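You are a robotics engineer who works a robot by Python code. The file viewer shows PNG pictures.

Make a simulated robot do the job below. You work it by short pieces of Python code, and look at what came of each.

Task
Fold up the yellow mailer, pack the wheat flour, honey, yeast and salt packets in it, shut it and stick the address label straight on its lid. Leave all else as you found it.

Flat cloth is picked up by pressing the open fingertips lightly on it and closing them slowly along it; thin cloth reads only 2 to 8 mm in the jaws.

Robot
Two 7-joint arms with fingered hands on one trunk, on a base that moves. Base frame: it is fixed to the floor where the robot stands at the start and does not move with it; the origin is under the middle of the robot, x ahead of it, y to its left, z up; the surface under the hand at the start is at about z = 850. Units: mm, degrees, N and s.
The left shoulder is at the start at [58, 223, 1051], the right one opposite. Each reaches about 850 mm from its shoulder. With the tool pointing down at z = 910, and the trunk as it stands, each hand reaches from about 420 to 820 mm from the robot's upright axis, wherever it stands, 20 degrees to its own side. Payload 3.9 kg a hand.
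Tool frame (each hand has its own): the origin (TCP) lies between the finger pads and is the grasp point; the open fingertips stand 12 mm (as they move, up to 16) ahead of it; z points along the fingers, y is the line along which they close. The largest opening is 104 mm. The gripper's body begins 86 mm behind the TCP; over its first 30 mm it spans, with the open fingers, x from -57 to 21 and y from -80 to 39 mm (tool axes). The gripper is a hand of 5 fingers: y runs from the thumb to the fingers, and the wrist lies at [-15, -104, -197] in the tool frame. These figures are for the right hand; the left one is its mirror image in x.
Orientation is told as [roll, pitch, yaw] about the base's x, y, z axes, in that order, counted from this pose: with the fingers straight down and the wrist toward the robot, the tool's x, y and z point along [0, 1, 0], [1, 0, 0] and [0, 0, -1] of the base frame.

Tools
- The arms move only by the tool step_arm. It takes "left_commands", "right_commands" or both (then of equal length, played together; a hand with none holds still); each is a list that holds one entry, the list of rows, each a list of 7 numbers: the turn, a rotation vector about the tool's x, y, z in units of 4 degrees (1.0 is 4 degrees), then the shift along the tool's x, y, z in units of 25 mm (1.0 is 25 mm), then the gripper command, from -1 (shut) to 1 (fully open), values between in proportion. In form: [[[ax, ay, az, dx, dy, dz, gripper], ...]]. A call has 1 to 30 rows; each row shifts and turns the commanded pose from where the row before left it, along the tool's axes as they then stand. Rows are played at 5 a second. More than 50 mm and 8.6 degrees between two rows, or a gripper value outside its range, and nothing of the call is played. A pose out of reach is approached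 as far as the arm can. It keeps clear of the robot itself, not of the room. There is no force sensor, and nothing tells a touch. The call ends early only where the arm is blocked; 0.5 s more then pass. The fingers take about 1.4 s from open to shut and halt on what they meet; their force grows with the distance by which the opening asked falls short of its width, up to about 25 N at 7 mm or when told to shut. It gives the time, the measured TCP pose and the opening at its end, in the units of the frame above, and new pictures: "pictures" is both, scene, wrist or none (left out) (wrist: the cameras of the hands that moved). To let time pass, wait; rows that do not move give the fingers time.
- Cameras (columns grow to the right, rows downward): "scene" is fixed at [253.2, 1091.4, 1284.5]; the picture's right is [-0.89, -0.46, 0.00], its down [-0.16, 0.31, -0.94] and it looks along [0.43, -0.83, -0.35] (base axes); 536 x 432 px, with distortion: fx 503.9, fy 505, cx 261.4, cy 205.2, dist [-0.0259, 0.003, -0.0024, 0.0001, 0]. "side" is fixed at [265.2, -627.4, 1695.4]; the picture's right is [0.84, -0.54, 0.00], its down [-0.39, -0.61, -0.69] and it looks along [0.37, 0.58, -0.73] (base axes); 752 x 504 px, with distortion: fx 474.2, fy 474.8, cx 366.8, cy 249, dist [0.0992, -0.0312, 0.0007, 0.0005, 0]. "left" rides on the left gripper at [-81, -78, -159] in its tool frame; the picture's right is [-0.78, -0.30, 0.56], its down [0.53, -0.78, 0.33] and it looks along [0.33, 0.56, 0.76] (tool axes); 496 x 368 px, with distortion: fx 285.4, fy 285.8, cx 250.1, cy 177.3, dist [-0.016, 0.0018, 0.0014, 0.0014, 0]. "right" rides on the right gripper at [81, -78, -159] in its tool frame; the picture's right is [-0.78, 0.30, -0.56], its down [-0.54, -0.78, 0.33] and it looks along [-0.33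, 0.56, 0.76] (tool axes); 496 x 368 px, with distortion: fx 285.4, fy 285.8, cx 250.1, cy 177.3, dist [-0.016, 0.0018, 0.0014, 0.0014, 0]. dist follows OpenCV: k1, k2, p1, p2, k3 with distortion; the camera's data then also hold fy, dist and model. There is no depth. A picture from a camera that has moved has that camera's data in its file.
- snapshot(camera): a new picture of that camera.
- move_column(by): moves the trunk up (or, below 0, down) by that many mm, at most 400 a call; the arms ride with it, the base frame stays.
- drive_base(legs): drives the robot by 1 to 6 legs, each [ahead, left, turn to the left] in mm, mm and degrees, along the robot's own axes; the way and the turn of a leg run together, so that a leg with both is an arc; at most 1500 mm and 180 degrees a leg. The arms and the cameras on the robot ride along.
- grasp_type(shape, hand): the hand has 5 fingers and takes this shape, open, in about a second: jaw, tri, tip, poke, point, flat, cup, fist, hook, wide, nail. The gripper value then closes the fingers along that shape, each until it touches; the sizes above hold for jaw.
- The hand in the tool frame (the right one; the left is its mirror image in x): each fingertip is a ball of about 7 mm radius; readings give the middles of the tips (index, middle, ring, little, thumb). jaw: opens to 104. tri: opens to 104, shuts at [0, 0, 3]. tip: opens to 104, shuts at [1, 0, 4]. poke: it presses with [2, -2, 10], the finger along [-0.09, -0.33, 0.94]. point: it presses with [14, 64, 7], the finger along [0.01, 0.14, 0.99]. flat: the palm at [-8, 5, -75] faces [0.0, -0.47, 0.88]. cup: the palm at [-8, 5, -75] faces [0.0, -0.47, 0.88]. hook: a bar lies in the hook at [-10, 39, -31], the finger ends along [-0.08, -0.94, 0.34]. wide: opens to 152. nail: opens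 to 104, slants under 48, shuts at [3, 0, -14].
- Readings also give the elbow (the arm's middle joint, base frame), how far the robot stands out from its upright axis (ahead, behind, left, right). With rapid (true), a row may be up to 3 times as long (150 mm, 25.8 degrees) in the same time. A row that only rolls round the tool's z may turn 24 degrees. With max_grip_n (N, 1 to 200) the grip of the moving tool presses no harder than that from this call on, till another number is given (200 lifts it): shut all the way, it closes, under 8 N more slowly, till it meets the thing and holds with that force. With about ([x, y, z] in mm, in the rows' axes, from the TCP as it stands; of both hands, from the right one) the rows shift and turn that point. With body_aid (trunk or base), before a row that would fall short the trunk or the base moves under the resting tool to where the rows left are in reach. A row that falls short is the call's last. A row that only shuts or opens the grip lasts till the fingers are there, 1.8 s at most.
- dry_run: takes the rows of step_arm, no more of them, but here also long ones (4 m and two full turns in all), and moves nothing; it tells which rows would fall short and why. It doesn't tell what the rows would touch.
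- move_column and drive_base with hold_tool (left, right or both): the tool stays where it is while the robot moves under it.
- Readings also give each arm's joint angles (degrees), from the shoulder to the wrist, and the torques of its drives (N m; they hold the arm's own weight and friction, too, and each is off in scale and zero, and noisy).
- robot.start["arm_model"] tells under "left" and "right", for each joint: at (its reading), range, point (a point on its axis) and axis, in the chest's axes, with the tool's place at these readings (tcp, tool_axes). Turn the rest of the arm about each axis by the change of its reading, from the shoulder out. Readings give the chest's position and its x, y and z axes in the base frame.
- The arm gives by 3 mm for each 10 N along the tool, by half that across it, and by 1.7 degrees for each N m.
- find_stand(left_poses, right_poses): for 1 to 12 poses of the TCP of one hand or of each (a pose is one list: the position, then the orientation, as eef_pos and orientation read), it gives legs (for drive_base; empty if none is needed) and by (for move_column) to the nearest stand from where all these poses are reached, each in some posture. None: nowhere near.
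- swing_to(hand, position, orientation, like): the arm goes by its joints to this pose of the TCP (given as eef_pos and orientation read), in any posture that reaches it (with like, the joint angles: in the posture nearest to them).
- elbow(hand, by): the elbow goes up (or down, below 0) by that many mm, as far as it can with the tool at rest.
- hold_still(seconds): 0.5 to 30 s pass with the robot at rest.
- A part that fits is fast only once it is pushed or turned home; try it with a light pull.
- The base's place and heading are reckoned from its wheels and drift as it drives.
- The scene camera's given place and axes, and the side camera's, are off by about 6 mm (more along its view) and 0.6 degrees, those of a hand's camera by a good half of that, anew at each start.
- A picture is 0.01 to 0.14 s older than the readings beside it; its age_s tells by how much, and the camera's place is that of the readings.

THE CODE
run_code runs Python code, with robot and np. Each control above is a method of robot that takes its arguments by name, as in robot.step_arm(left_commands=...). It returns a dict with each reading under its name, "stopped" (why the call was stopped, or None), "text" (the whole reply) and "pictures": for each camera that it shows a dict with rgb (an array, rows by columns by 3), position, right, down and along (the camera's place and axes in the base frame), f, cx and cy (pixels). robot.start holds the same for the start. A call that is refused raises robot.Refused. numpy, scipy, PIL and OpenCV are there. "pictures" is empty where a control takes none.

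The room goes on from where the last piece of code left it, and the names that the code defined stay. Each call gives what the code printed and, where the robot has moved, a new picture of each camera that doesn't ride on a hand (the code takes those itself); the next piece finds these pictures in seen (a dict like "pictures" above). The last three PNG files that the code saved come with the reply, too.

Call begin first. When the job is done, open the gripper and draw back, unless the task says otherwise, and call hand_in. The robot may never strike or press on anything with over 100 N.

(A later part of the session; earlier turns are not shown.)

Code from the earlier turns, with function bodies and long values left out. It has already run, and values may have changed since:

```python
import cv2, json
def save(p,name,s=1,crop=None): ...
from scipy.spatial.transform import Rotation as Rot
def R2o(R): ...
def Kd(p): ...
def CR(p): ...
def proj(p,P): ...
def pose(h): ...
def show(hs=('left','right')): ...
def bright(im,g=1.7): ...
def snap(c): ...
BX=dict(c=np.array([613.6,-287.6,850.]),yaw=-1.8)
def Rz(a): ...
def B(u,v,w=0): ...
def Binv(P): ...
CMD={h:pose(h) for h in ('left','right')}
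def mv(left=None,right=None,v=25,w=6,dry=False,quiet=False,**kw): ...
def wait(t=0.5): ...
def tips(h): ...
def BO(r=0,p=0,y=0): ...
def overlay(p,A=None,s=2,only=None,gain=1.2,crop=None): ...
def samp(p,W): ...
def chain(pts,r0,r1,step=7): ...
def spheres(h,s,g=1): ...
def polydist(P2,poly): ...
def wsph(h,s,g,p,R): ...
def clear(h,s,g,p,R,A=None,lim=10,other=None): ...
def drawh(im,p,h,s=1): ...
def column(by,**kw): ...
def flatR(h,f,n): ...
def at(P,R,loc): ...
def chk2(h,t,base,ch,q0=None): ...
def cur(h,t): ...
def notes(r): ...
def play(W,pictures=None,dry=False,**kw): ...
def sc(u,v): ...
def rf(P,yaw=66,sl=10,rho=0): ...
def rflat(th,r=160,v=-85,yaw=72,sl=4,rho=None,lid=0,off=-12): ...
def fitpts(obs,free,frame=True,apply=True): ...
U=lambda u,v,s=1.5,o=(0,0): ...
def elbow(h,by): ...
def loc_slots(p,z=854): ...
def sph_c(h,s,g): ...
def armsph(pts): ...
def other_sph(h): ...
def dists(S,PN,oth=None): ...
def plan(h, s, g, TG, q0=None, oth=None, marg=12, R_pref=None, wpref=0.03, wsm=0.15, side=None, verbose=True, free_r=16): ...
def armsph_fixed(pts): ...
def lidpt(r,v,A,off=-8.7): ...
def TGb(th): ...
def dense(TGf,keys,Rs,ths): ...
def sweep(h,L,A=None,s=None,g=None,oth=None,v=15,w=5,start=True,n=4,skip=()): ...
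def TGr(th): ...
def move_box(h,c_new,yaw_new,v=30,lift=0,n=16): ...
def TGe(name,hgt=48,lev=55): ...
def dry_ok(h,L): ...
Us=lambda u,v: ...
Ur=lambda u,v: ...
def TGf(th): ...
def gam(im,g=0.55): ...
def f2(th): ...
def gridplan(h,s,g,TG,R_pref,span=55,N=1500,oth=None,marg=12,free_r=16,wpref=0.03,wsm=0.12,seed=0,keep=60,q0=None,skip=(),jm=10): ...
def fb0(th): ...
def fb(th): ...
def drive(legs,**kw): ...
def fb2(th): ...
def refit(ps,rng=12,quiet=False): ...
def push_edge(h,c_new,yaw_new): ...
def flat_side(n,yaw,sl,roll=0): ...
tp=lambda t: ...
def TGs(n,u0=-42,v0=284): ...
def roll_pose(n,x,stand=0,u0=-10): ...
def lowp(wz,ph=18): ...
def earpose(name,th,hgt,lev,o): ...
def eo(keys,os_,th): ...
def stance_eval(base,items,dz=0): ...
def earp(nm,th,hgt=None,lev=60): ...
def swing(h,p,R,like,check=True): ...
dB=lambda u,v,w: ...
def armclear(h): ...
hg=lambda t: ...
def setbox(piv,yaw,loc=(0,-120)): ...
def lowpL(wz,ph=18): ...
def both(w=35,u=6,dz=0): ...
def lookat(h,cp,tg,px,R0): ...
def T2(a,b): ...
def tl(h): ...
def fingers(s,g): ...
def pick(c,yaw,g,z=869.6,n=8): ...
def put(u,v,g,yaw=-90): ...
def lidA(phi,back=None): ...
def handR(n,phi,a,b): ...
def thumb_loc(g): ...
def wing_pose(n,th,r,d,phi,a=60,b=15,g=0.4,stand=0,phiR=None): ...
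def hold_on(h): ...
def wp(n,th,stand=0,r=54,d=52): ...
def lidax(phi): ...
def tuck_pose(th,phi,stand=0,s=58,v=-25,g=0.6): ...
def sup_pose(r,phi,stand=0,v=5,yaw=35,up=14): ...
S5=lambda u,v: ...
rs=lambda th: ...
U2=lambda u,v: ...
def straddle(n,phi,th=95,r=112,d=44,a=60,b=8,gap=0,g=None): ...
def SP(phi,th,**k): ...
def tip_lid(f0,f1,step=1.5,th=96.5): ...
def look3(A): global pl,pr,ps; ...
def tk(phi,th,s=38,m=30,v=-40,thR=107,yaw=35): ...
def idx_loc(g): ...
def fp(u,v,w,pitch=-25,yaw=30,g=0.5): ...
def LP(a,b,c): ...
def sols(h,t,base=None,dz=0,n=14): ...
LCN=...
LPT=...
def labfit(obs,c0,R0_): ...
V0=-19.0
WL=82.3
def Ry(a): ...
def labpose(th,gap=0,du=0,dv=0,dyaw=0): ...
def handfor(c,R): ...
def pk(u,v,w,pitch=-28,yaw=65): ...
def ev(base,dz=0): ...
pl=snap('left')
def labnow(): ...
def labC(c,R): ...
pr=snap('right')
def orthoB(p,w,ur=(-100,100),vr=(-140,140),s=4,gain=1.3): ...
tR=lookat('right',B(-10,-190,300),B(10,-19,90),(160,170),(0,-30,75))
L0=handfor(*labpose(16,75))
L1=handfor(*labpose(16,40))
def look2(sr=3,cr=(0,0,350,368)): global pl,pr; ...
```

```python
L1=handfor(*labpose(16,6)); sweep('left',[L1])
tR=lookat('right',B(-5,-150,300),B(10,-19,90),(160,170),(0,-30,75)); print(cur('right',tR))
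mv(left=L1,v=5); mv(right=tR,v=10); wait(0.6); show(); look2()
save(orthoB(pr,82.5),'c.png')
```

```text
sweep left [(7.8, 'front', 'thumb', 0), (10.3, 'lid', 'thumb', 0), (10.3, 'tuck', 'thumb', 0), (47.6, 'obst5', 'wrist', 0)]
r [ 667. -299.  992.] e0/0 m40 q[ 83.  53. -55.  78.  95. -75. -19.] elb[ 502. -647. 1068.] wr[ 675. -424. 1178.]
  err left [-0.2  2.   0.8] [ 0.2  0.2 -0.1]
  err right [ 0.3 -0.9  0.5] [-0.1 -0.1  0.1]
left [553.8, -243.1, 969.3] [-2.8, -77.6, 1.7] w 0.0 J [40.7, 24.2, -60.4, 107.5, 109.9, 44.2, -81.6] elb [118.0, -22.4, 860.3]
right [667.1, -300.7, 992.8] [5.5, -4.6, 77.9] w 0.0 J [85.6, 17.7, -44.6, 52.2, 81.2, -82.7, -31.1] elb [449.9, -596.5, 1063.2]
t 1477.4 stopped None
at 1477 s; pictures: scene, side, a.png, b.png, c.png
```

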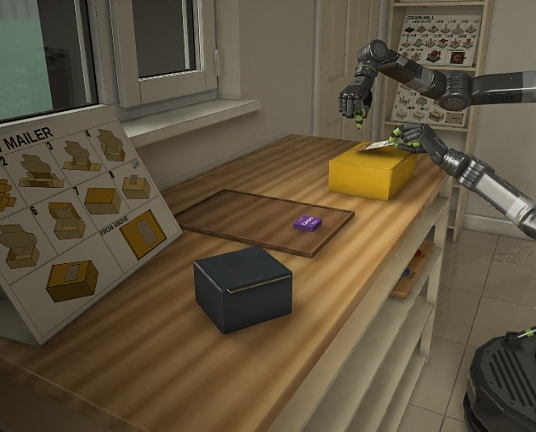

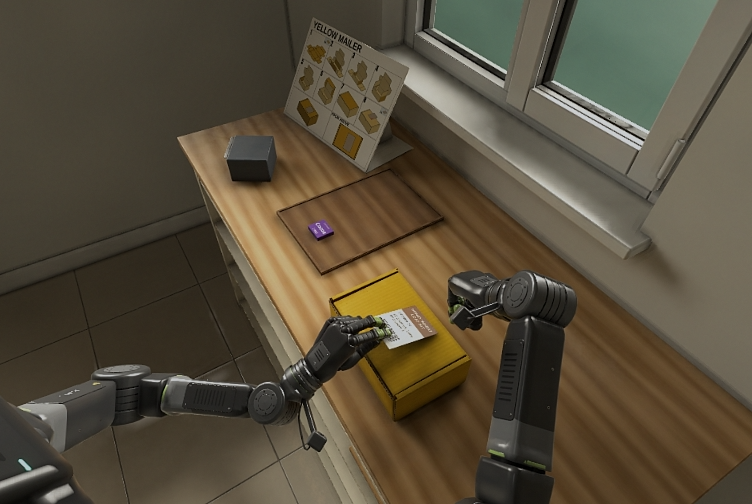

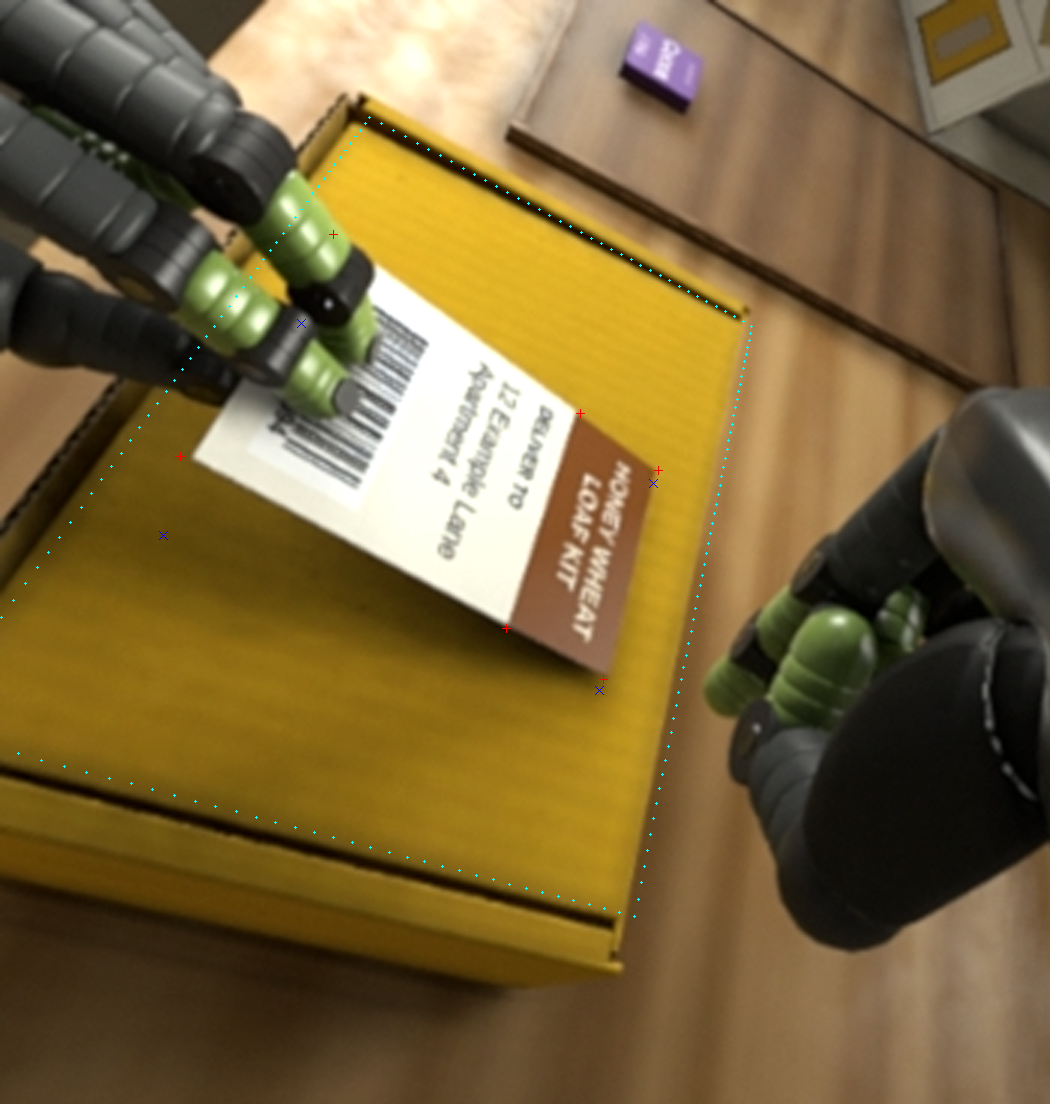

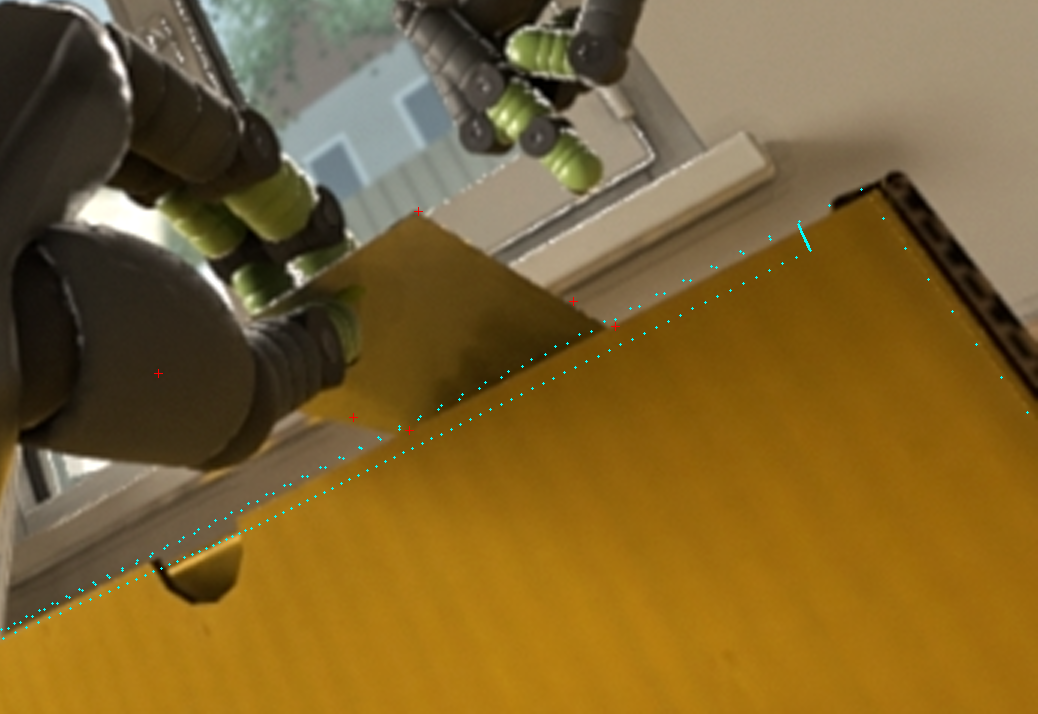

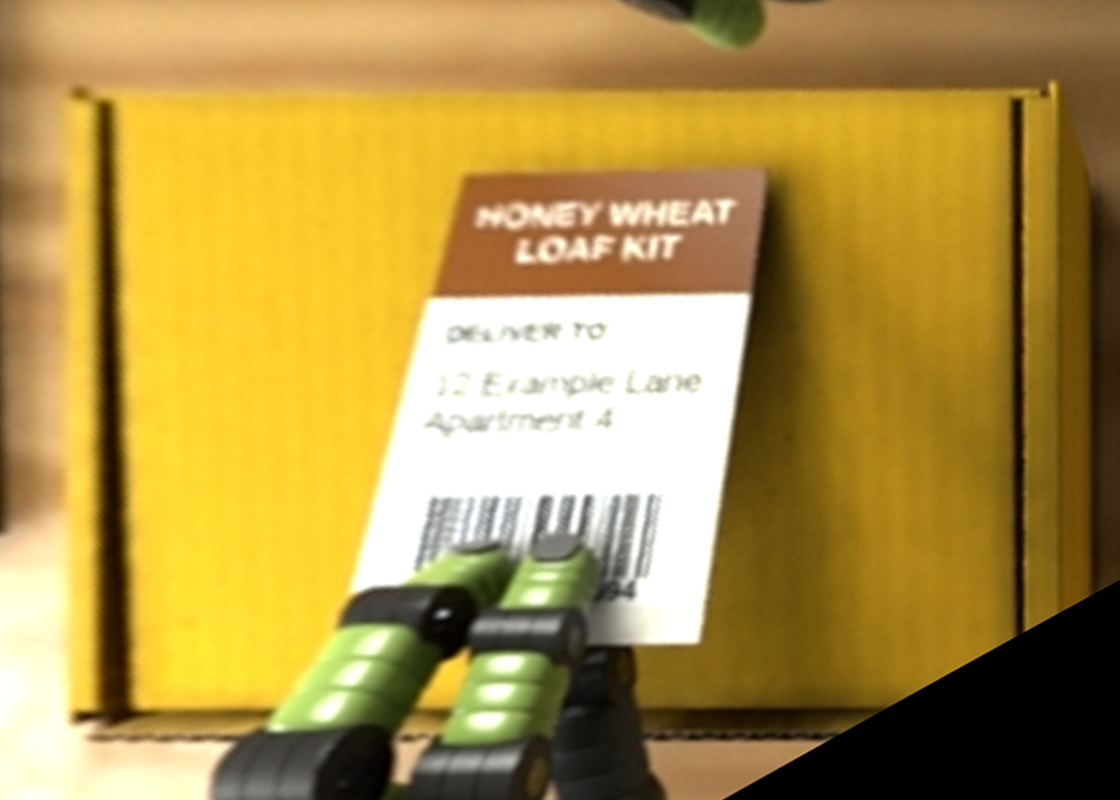

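```python
LPT['HL']=(23.2,37.7,0); LPT['HR']=(23.2,-37.7,0)
def uvB(p,col,row,w=82.5,s=4): return proj(p,B(100-(row+0.5)/s,140-(col+0.5)/s,w)[None])[0]
obs=[(pr,k,uvB(pr,*a)) for k,a in (('FL',(464,175)),('FR',(767,169)),('HL',(428,296)),('HR',(751,293)),('NR',(700,644)))]
c_,R_=labfit(obs,*labnow()); print(Binv(c_).round(1),Rot.from_matrix(Rz(-BX['yaw'])@R_).as_euler('xyz',degrees=True).round(1))
obs+=[(pl,'NR',U(417+450,212+390,3))]
c_,R_=labfit(obs,*labnow()); print(Binv(c_).round(1),Rot.from_matrix(Rz(-BX['yaw'])@R_).as_euler('xyz',degrees=True).round(1))
print([(k,Binv(c_+R_@np.array(v)).round(1)) for k,v in LPT.items()])
c1,R1=labnow(); print('model',Binv(c1).round(1),Rot.from_matrix(Rz(-BX['yaw'])@R1).as_euler('xyz',degrees=True).round(1))
```

```text
res [ 0.4 -0.2 -0.1  0.3 -0.5  0.1  0.  -0.2  0.1 -0. ]
[  1.8 -17.  103.2] [-0.2 17.3  0.7]
res [ 0.4 -0.1 -0.1  0.3 -0.5  0.1 -0.  -0.3  0.1 -0.4  0.5 -0. ]
[  1.8 -16.9 103.1] [-0.4 17.2  0.6]
[('FL', array([55.5, 21.4, 86.1])), ('FR', array([ 56.4, -54. ,  86.5])), ('NR', array([-51.9, -55.1, 120.1])), ('NL', array([-52.8,  20.3, 119.7])), ('HL', array([23.5, 21. , 96. ])), ('HR', array([ 24.4, -54.4,  96.5]))]
model [  0.9 -18.1 104.3] [ 0.2 16.1 -0.1]
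at 1477 s; pictures: none, as the robot has not moved
```

```python
pc_,Rc_=CMD['left']; LHc=(Rc_.T@(c_-pc_),Rc_.T@R_)      # label relative to the commanded pose
pm,Rm=pose('left'); LH=(Rm.T@(c_-pm),Rm.T@R_)
A_P=-43.2; PT=LHc[0]+LHc[1]@np.array([A_P,0,0]); print(PT)
def lay(th,thn,gap=0,g=-1,back=0,up=0):
    c,R=labpose(th,gap+0.4,du=-0.4,dv=-0.5); pin=c+R@np.array([A_P,0,0]); Rt=labpose(thn)[1]@LHc[1].T
    return pin-Rt@PT+dB(-back,0,up),Rt,g
seq=[lay(17.2,17.2,3.5),lay(17.2,17.2,3.5),lay(17.2,17.2,2),lay(17.2,17.2,1),lay(17.2,17.2,0)]+[lay(17.2-6.2*t,17.2+10*t) for t in np.linspace(0,1,11)[1:]]
sweep('left',seq); print(R2o(seq[-1][1]).round(1))
play({'left':seq[:5]}); wait(0.5); play({'left':seq[5:7]}); wait(0.6); look2(); save(orthoB(pr,82.5),'c.png')
```

```text
[ 4.13830114 -0.75008936  2.98178673]
sweep left [(2.5, 'front', 'thumb', 14), (2.6, 'lid', 'thumb', 14), (3.7, 'tuck', 'thumb', 14), (45.2, 'obst5', 'wrist', 4)]
[ -0.3 -67.8  -1.2]
at 1480 s; pictures: scene, side, a.png, b.png, c.png
```

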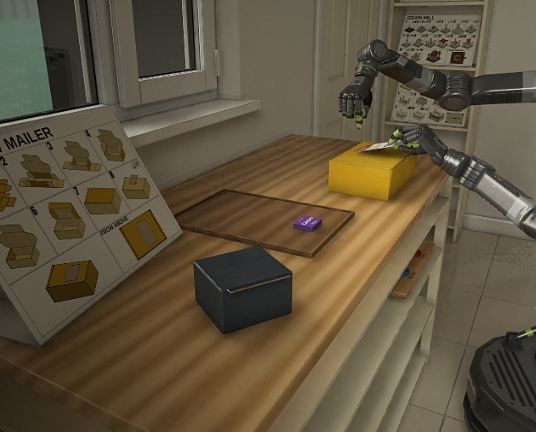

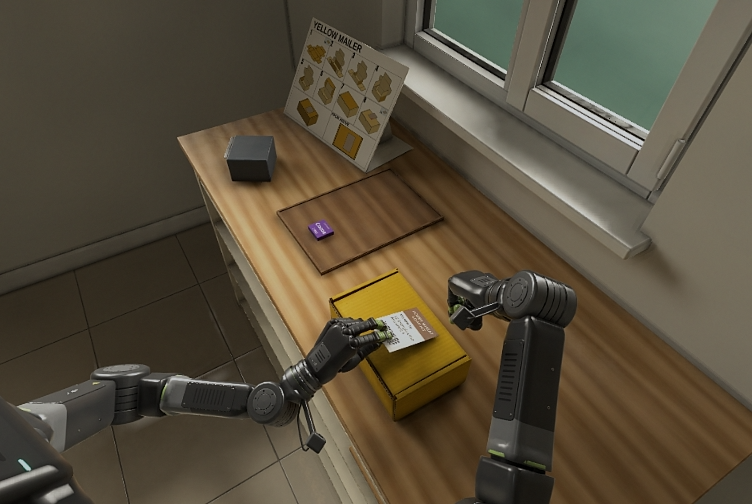

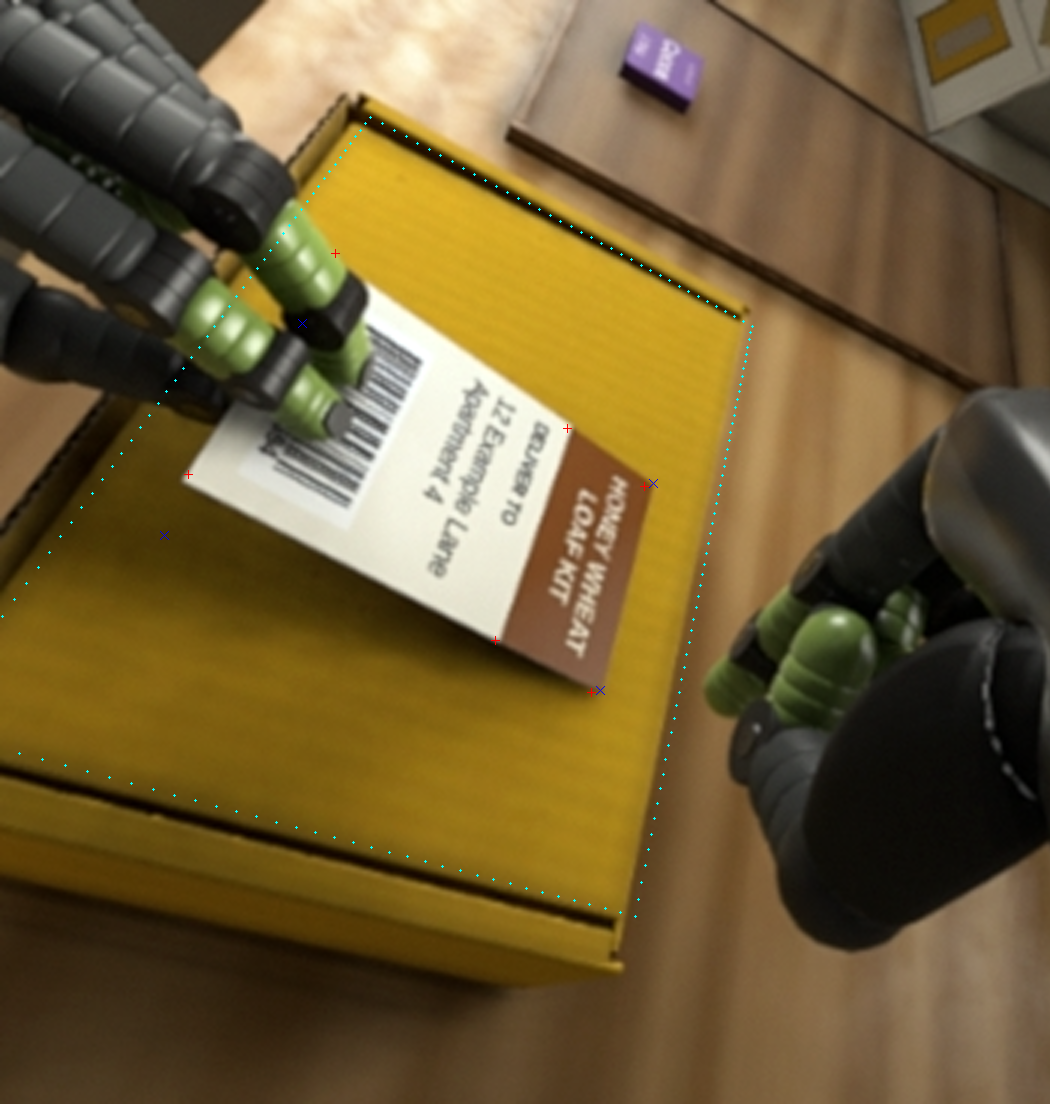

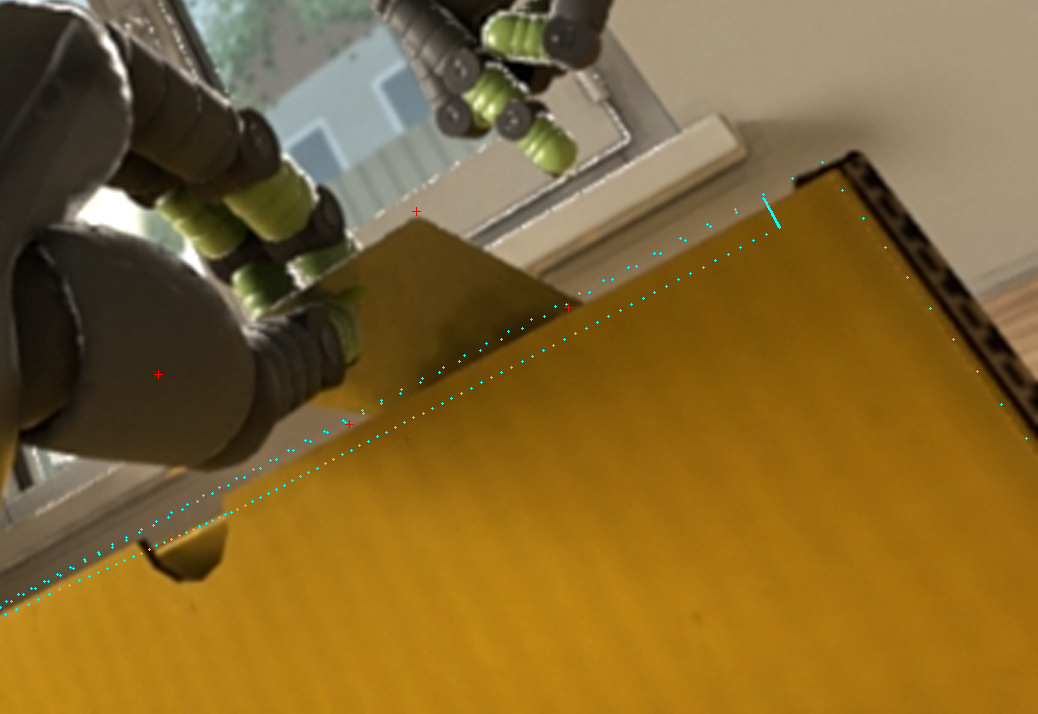

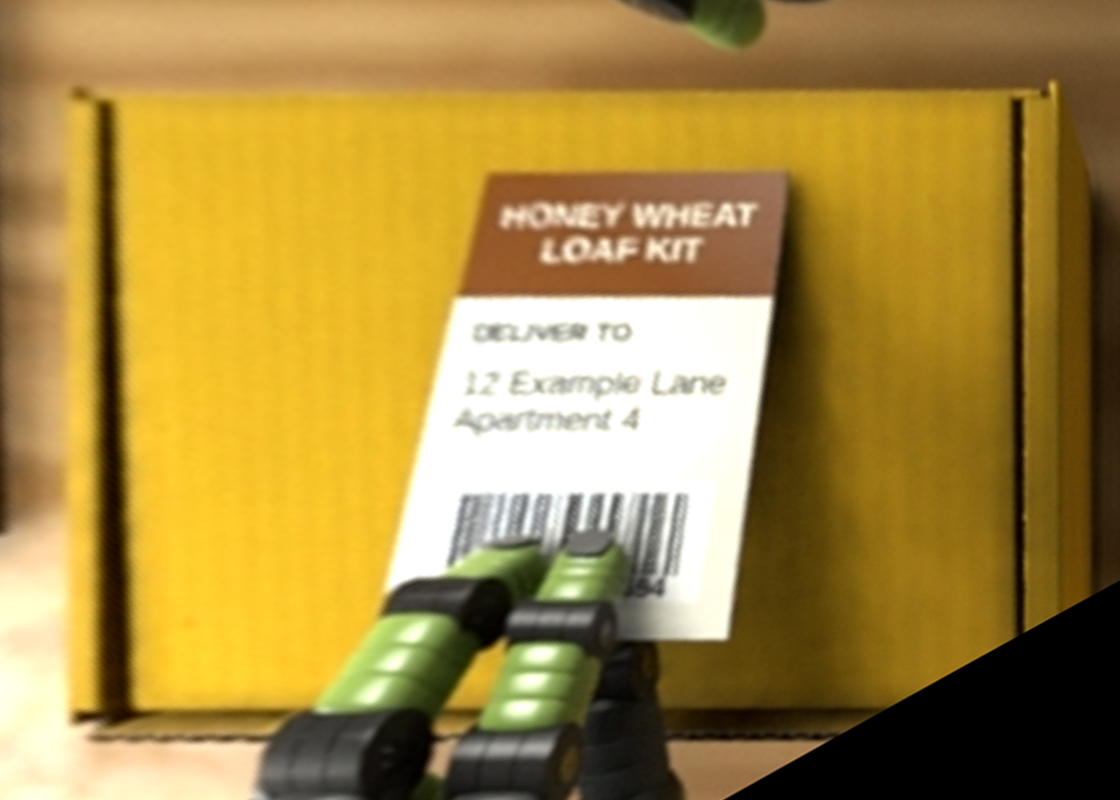

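```python
play({'left':seq[7:14]}); wait(0.6); print((pose('left')[0]-CMD['left'][0]).round(1),[Binv(x).round(1) for x in tips('left')]); look2(); save(orthoB(pr,82.5),'c.png')
```

```text
[-0.2  1.3  0.4] [array([-38. , -30.3, 108.5]), array([-40.2, -13.3, 108. ]), array([-107.2,   -0.5,  123.6]), array([-114.4,   11.6,  125.3]), array([-44.9, -23.3,  97.5])]
at 1483 s; pictures: scene, side, a.png, b.png, c.png
```

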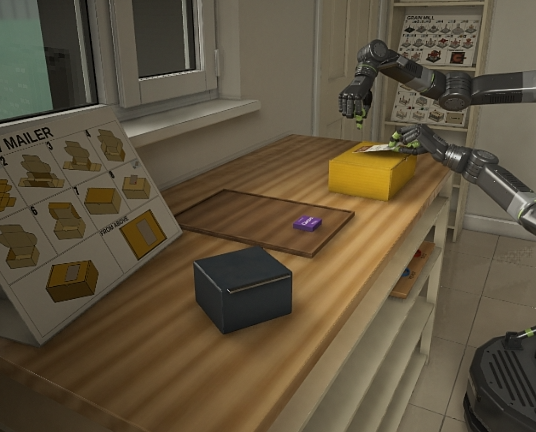

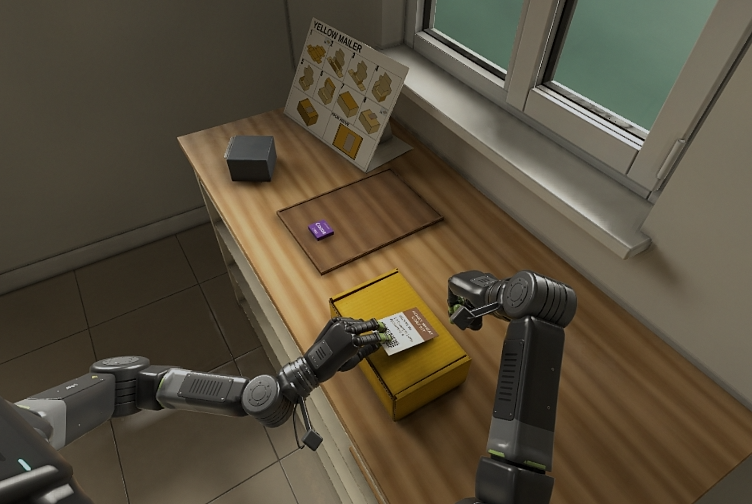

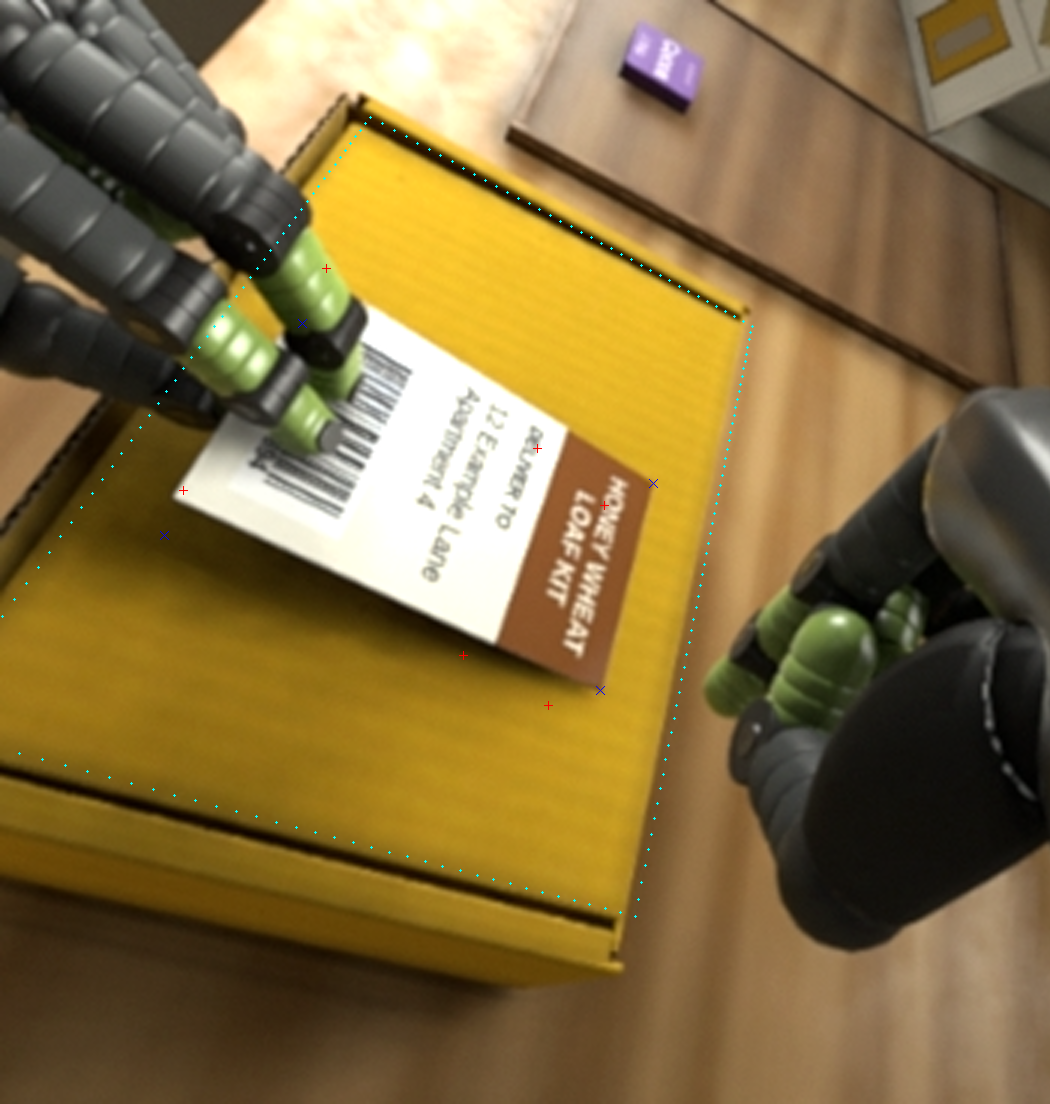

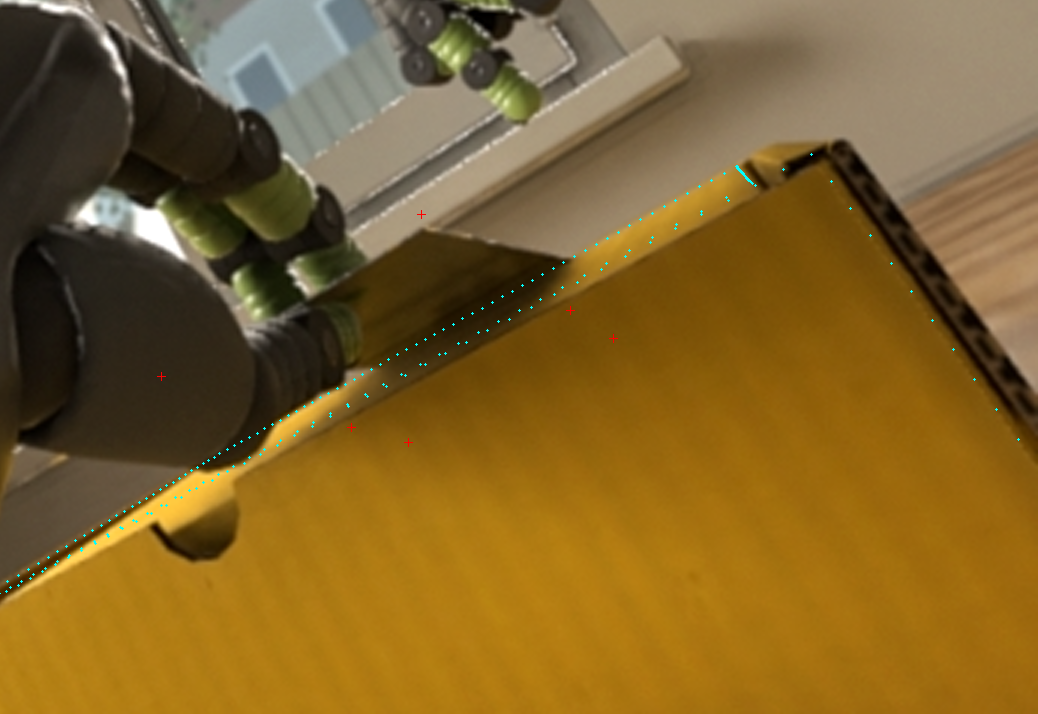

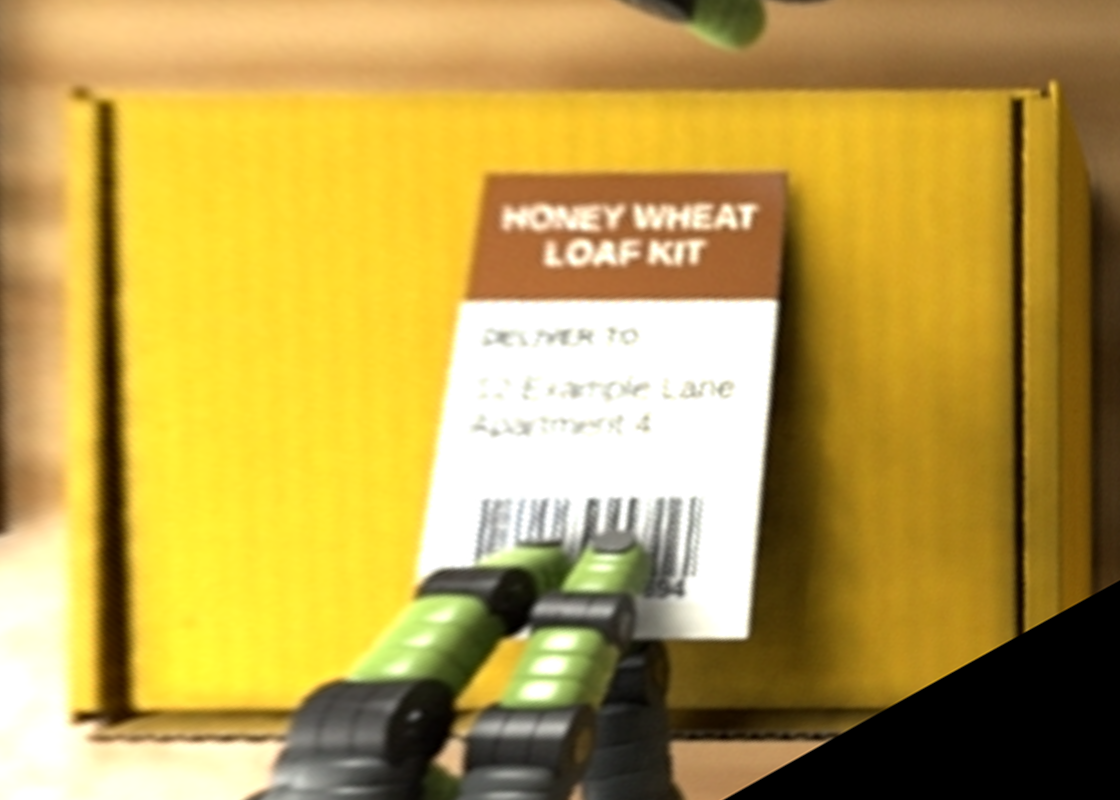

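```python
def pk(u,v,wc,pitch=-20,yaw=72):
    R=BO(0,pitch,yaw); return B(u,v,wc)-R@np.array([1.3,0.6,3.2]),R
T1=pk(50.5,-19.5,120); T2=pk(50.5,-19.5,96); print(cur('right',T2)); sweep('right',[T1,T2],n=6)
mv(right=T1,v=10,quiet=True); mv(right=T2,v=5); wait(0.6); print(Binv(tips('right')[0]).round(1)); show(); look2()
```

```text
r [ 648. -250.  950.] e0/0 m46 q[ 60.  53. -40.  98.  71. -55.  -0.] elb[ 479. -666.  995.] wr[ 601. -409. 1100.]
sweep right [(3.5, 'lid', 'index', 1), (23.8, 'back', 'index', 1), (46.9, 'other', 'thumb', 1), (50.1, 'wR', 'thumb', 1), (52.7, 'iR', 'thumb', 1), (52.7, 'tR', 'thumb', 1)]
  err right [ 1.2 -1.3 -0.6] [-0.2 -0.1 -0.2]
[ 52.1 -20.   95.6]
left [552.7, -245.0, 956.4] [-0.1, -68.7, -1.2] w 0.0 J [43.0, 25.8, -61.5, 111.4, 127.4, 45.8, -94.5] elb [124.0, -10.2, 870.5]
right [649.2, -251.3, 949.7] [-0.2, -19.9, 68.3] w 0.0 J [70.2, 23.3, -45.3, 77.8, 68.5, -58.9, -12.9] elb [430.1, -633.7, 988.0]
t 1486.5 stopped None
at 1487 s; pictures: scene, side, a.png, b.png
```

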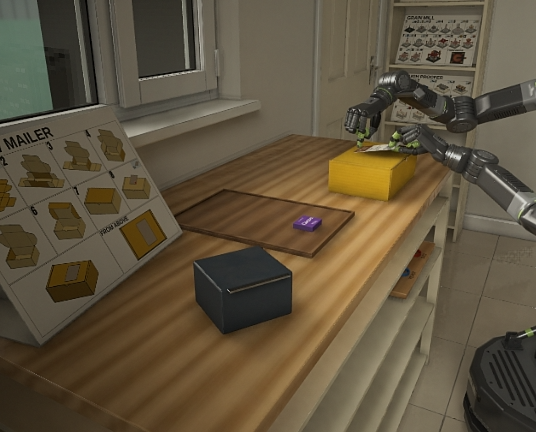

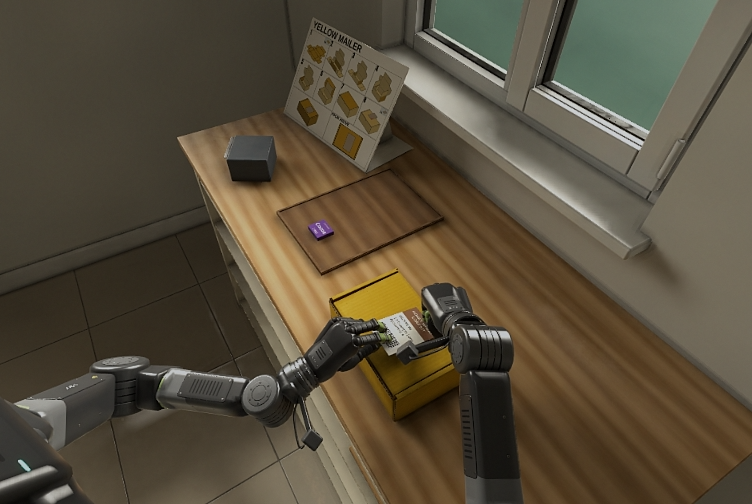

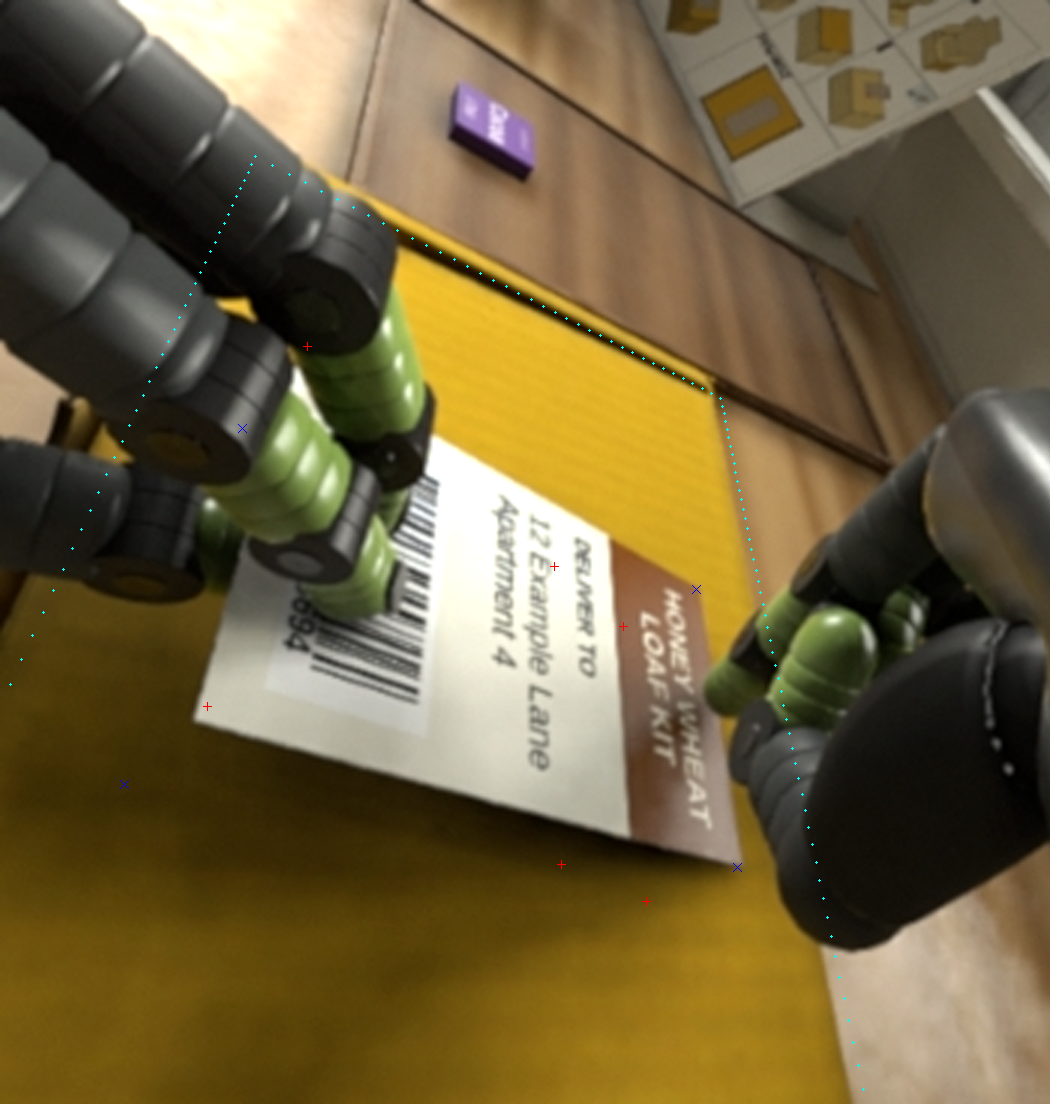

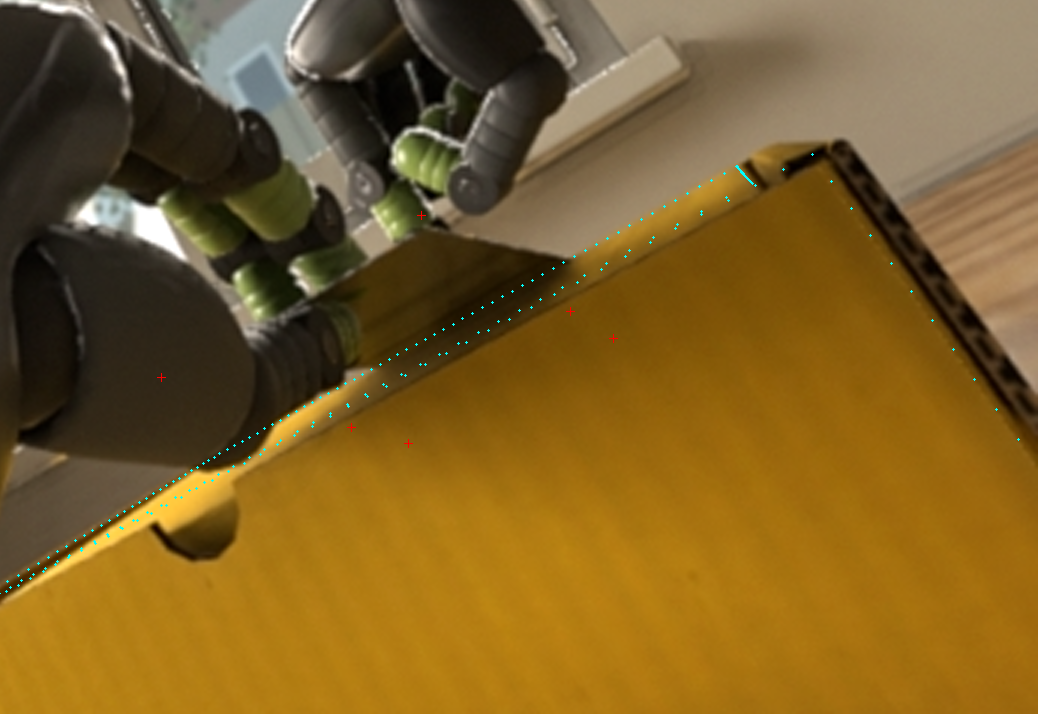

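```python
for wc in (94,92,90.5,89):
    mv(right=pk(48,-19,wc),v=2,quiet=True); wait(0.5); print(wc,Binv(tips('right')[0]).round(1),(pose('right')[0]-CMD['right'][0]).round(1),tl('right')[0])
look2()
```

```text
94 [ 50.1 -20.1  95.1] [ 1.6 -2.   0.9] [1, 1, 3]
92 [ 50.6 -20.5  93. ] [ 2.1 -2.4  0.8] [1, 1, 3]
90.5 [ 50.  -20.4  92. ] [ 1.5 -2.3  1.3] [1, 2, 3]
89 [ 50.1 -20.6  92. ] [ 1.5 -2.5  2.8] [1, 2, 3]
at 1491 s; pictures: scene, side, a.png, b.png
```

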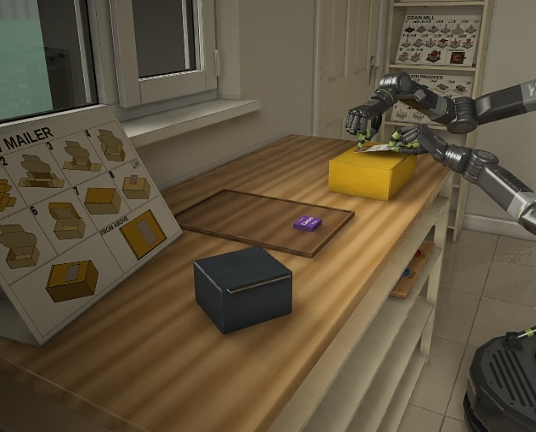

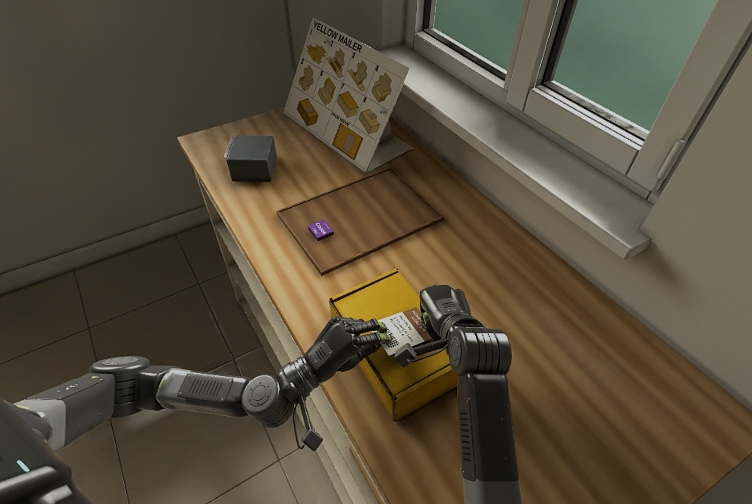

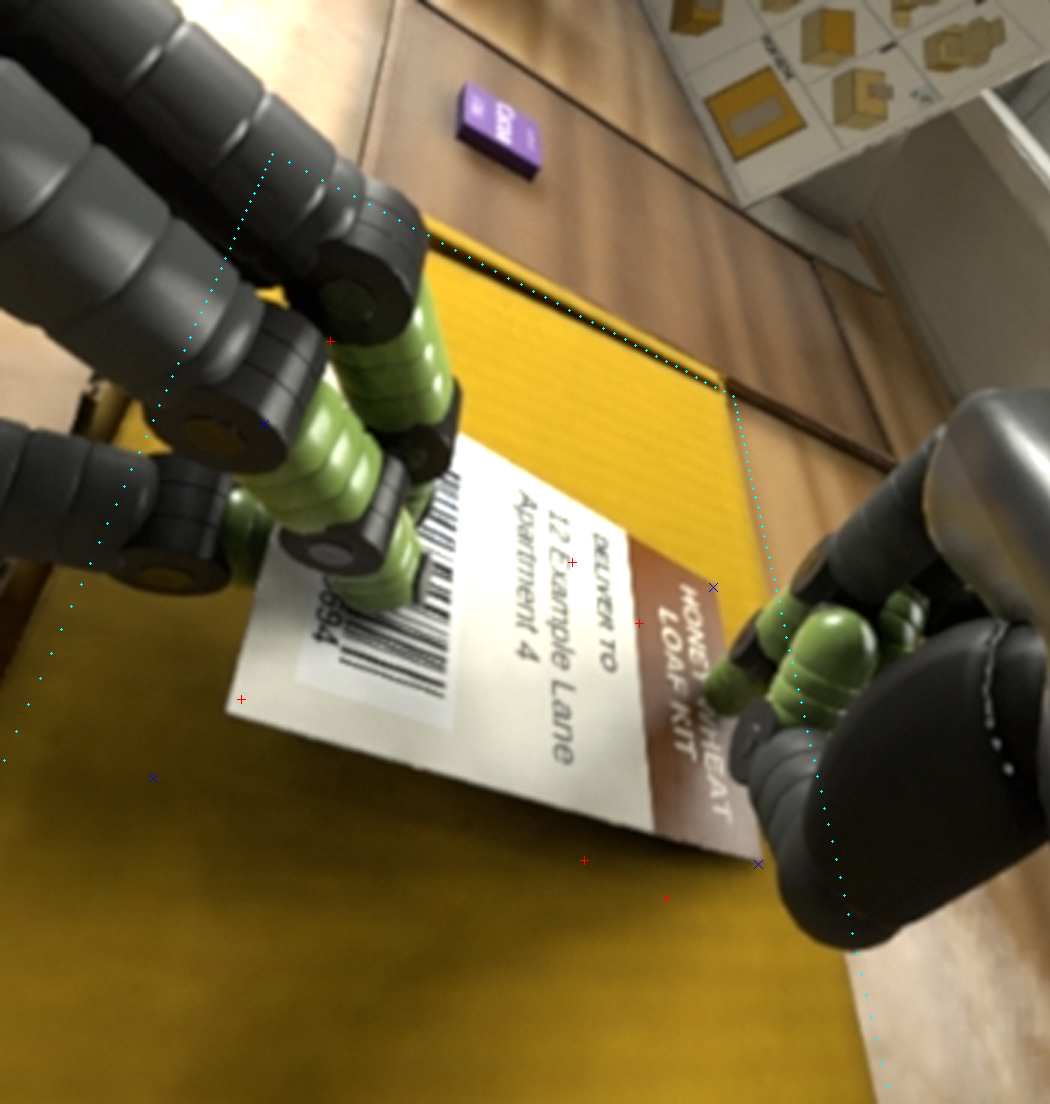

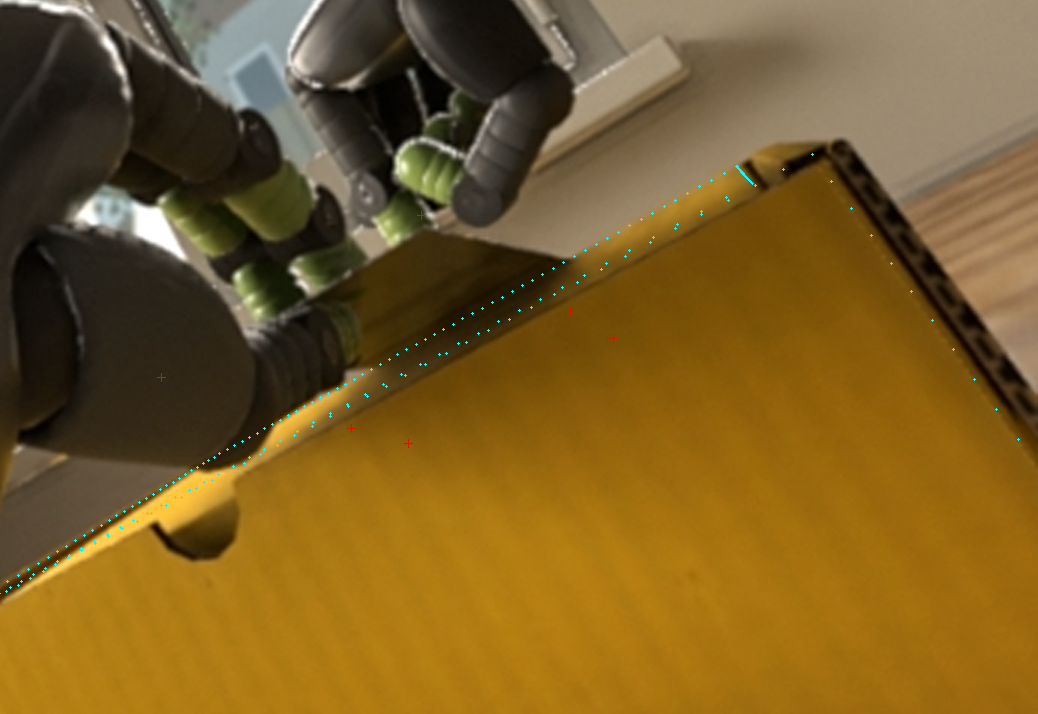

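```python
p0,Rl=CMD['left']
play({'left':[(p0+[0,0,2],Rl,-1),(p0+[0,0,3.5],Rl,-0.82),(p0+[0,0,3.5],Rl,-0.82),(p0+[0,0,3.5],Rl,-0.82),(p0+[0,0,3.5],Rl,-0.82)]}); wait(0.6)
show(); print([Binv(x).round(1) for x in tips('left')],Binv(tips('right')[0]).round(1)); look2()
```

```text
left [551.3, -244.3, 958.7] [0.0, -68.7, -1.2] w 7.5 J [43.3, 25.9, -61.4, 111.8, 128.1, 46.0, -95.0] elb [124.3, -9.9, 871.4]
right [647.1, -251.7, 946.1] [-0.3, -20.0, 68.3] w 0.0 J [69.5, 23.4, -45.3, 78.6, 68.0, -58.4, -12.5] elb [430.3, -637.3, 982.4]
t 1492.4 stopped None
[array([-38.3, -30.3, 115.2]), array([-39.6, -11.9, 115.7]), array([-1.087e+02,  1.000e-01,  1.258e+02]), array([-115.9,   12.3,  127.5]), array([-47.2, -21.3,  95.7])] [ 50.1 -20.5  92. ]
at 1492 s; pictures: scene, side, a.png, b.png
```

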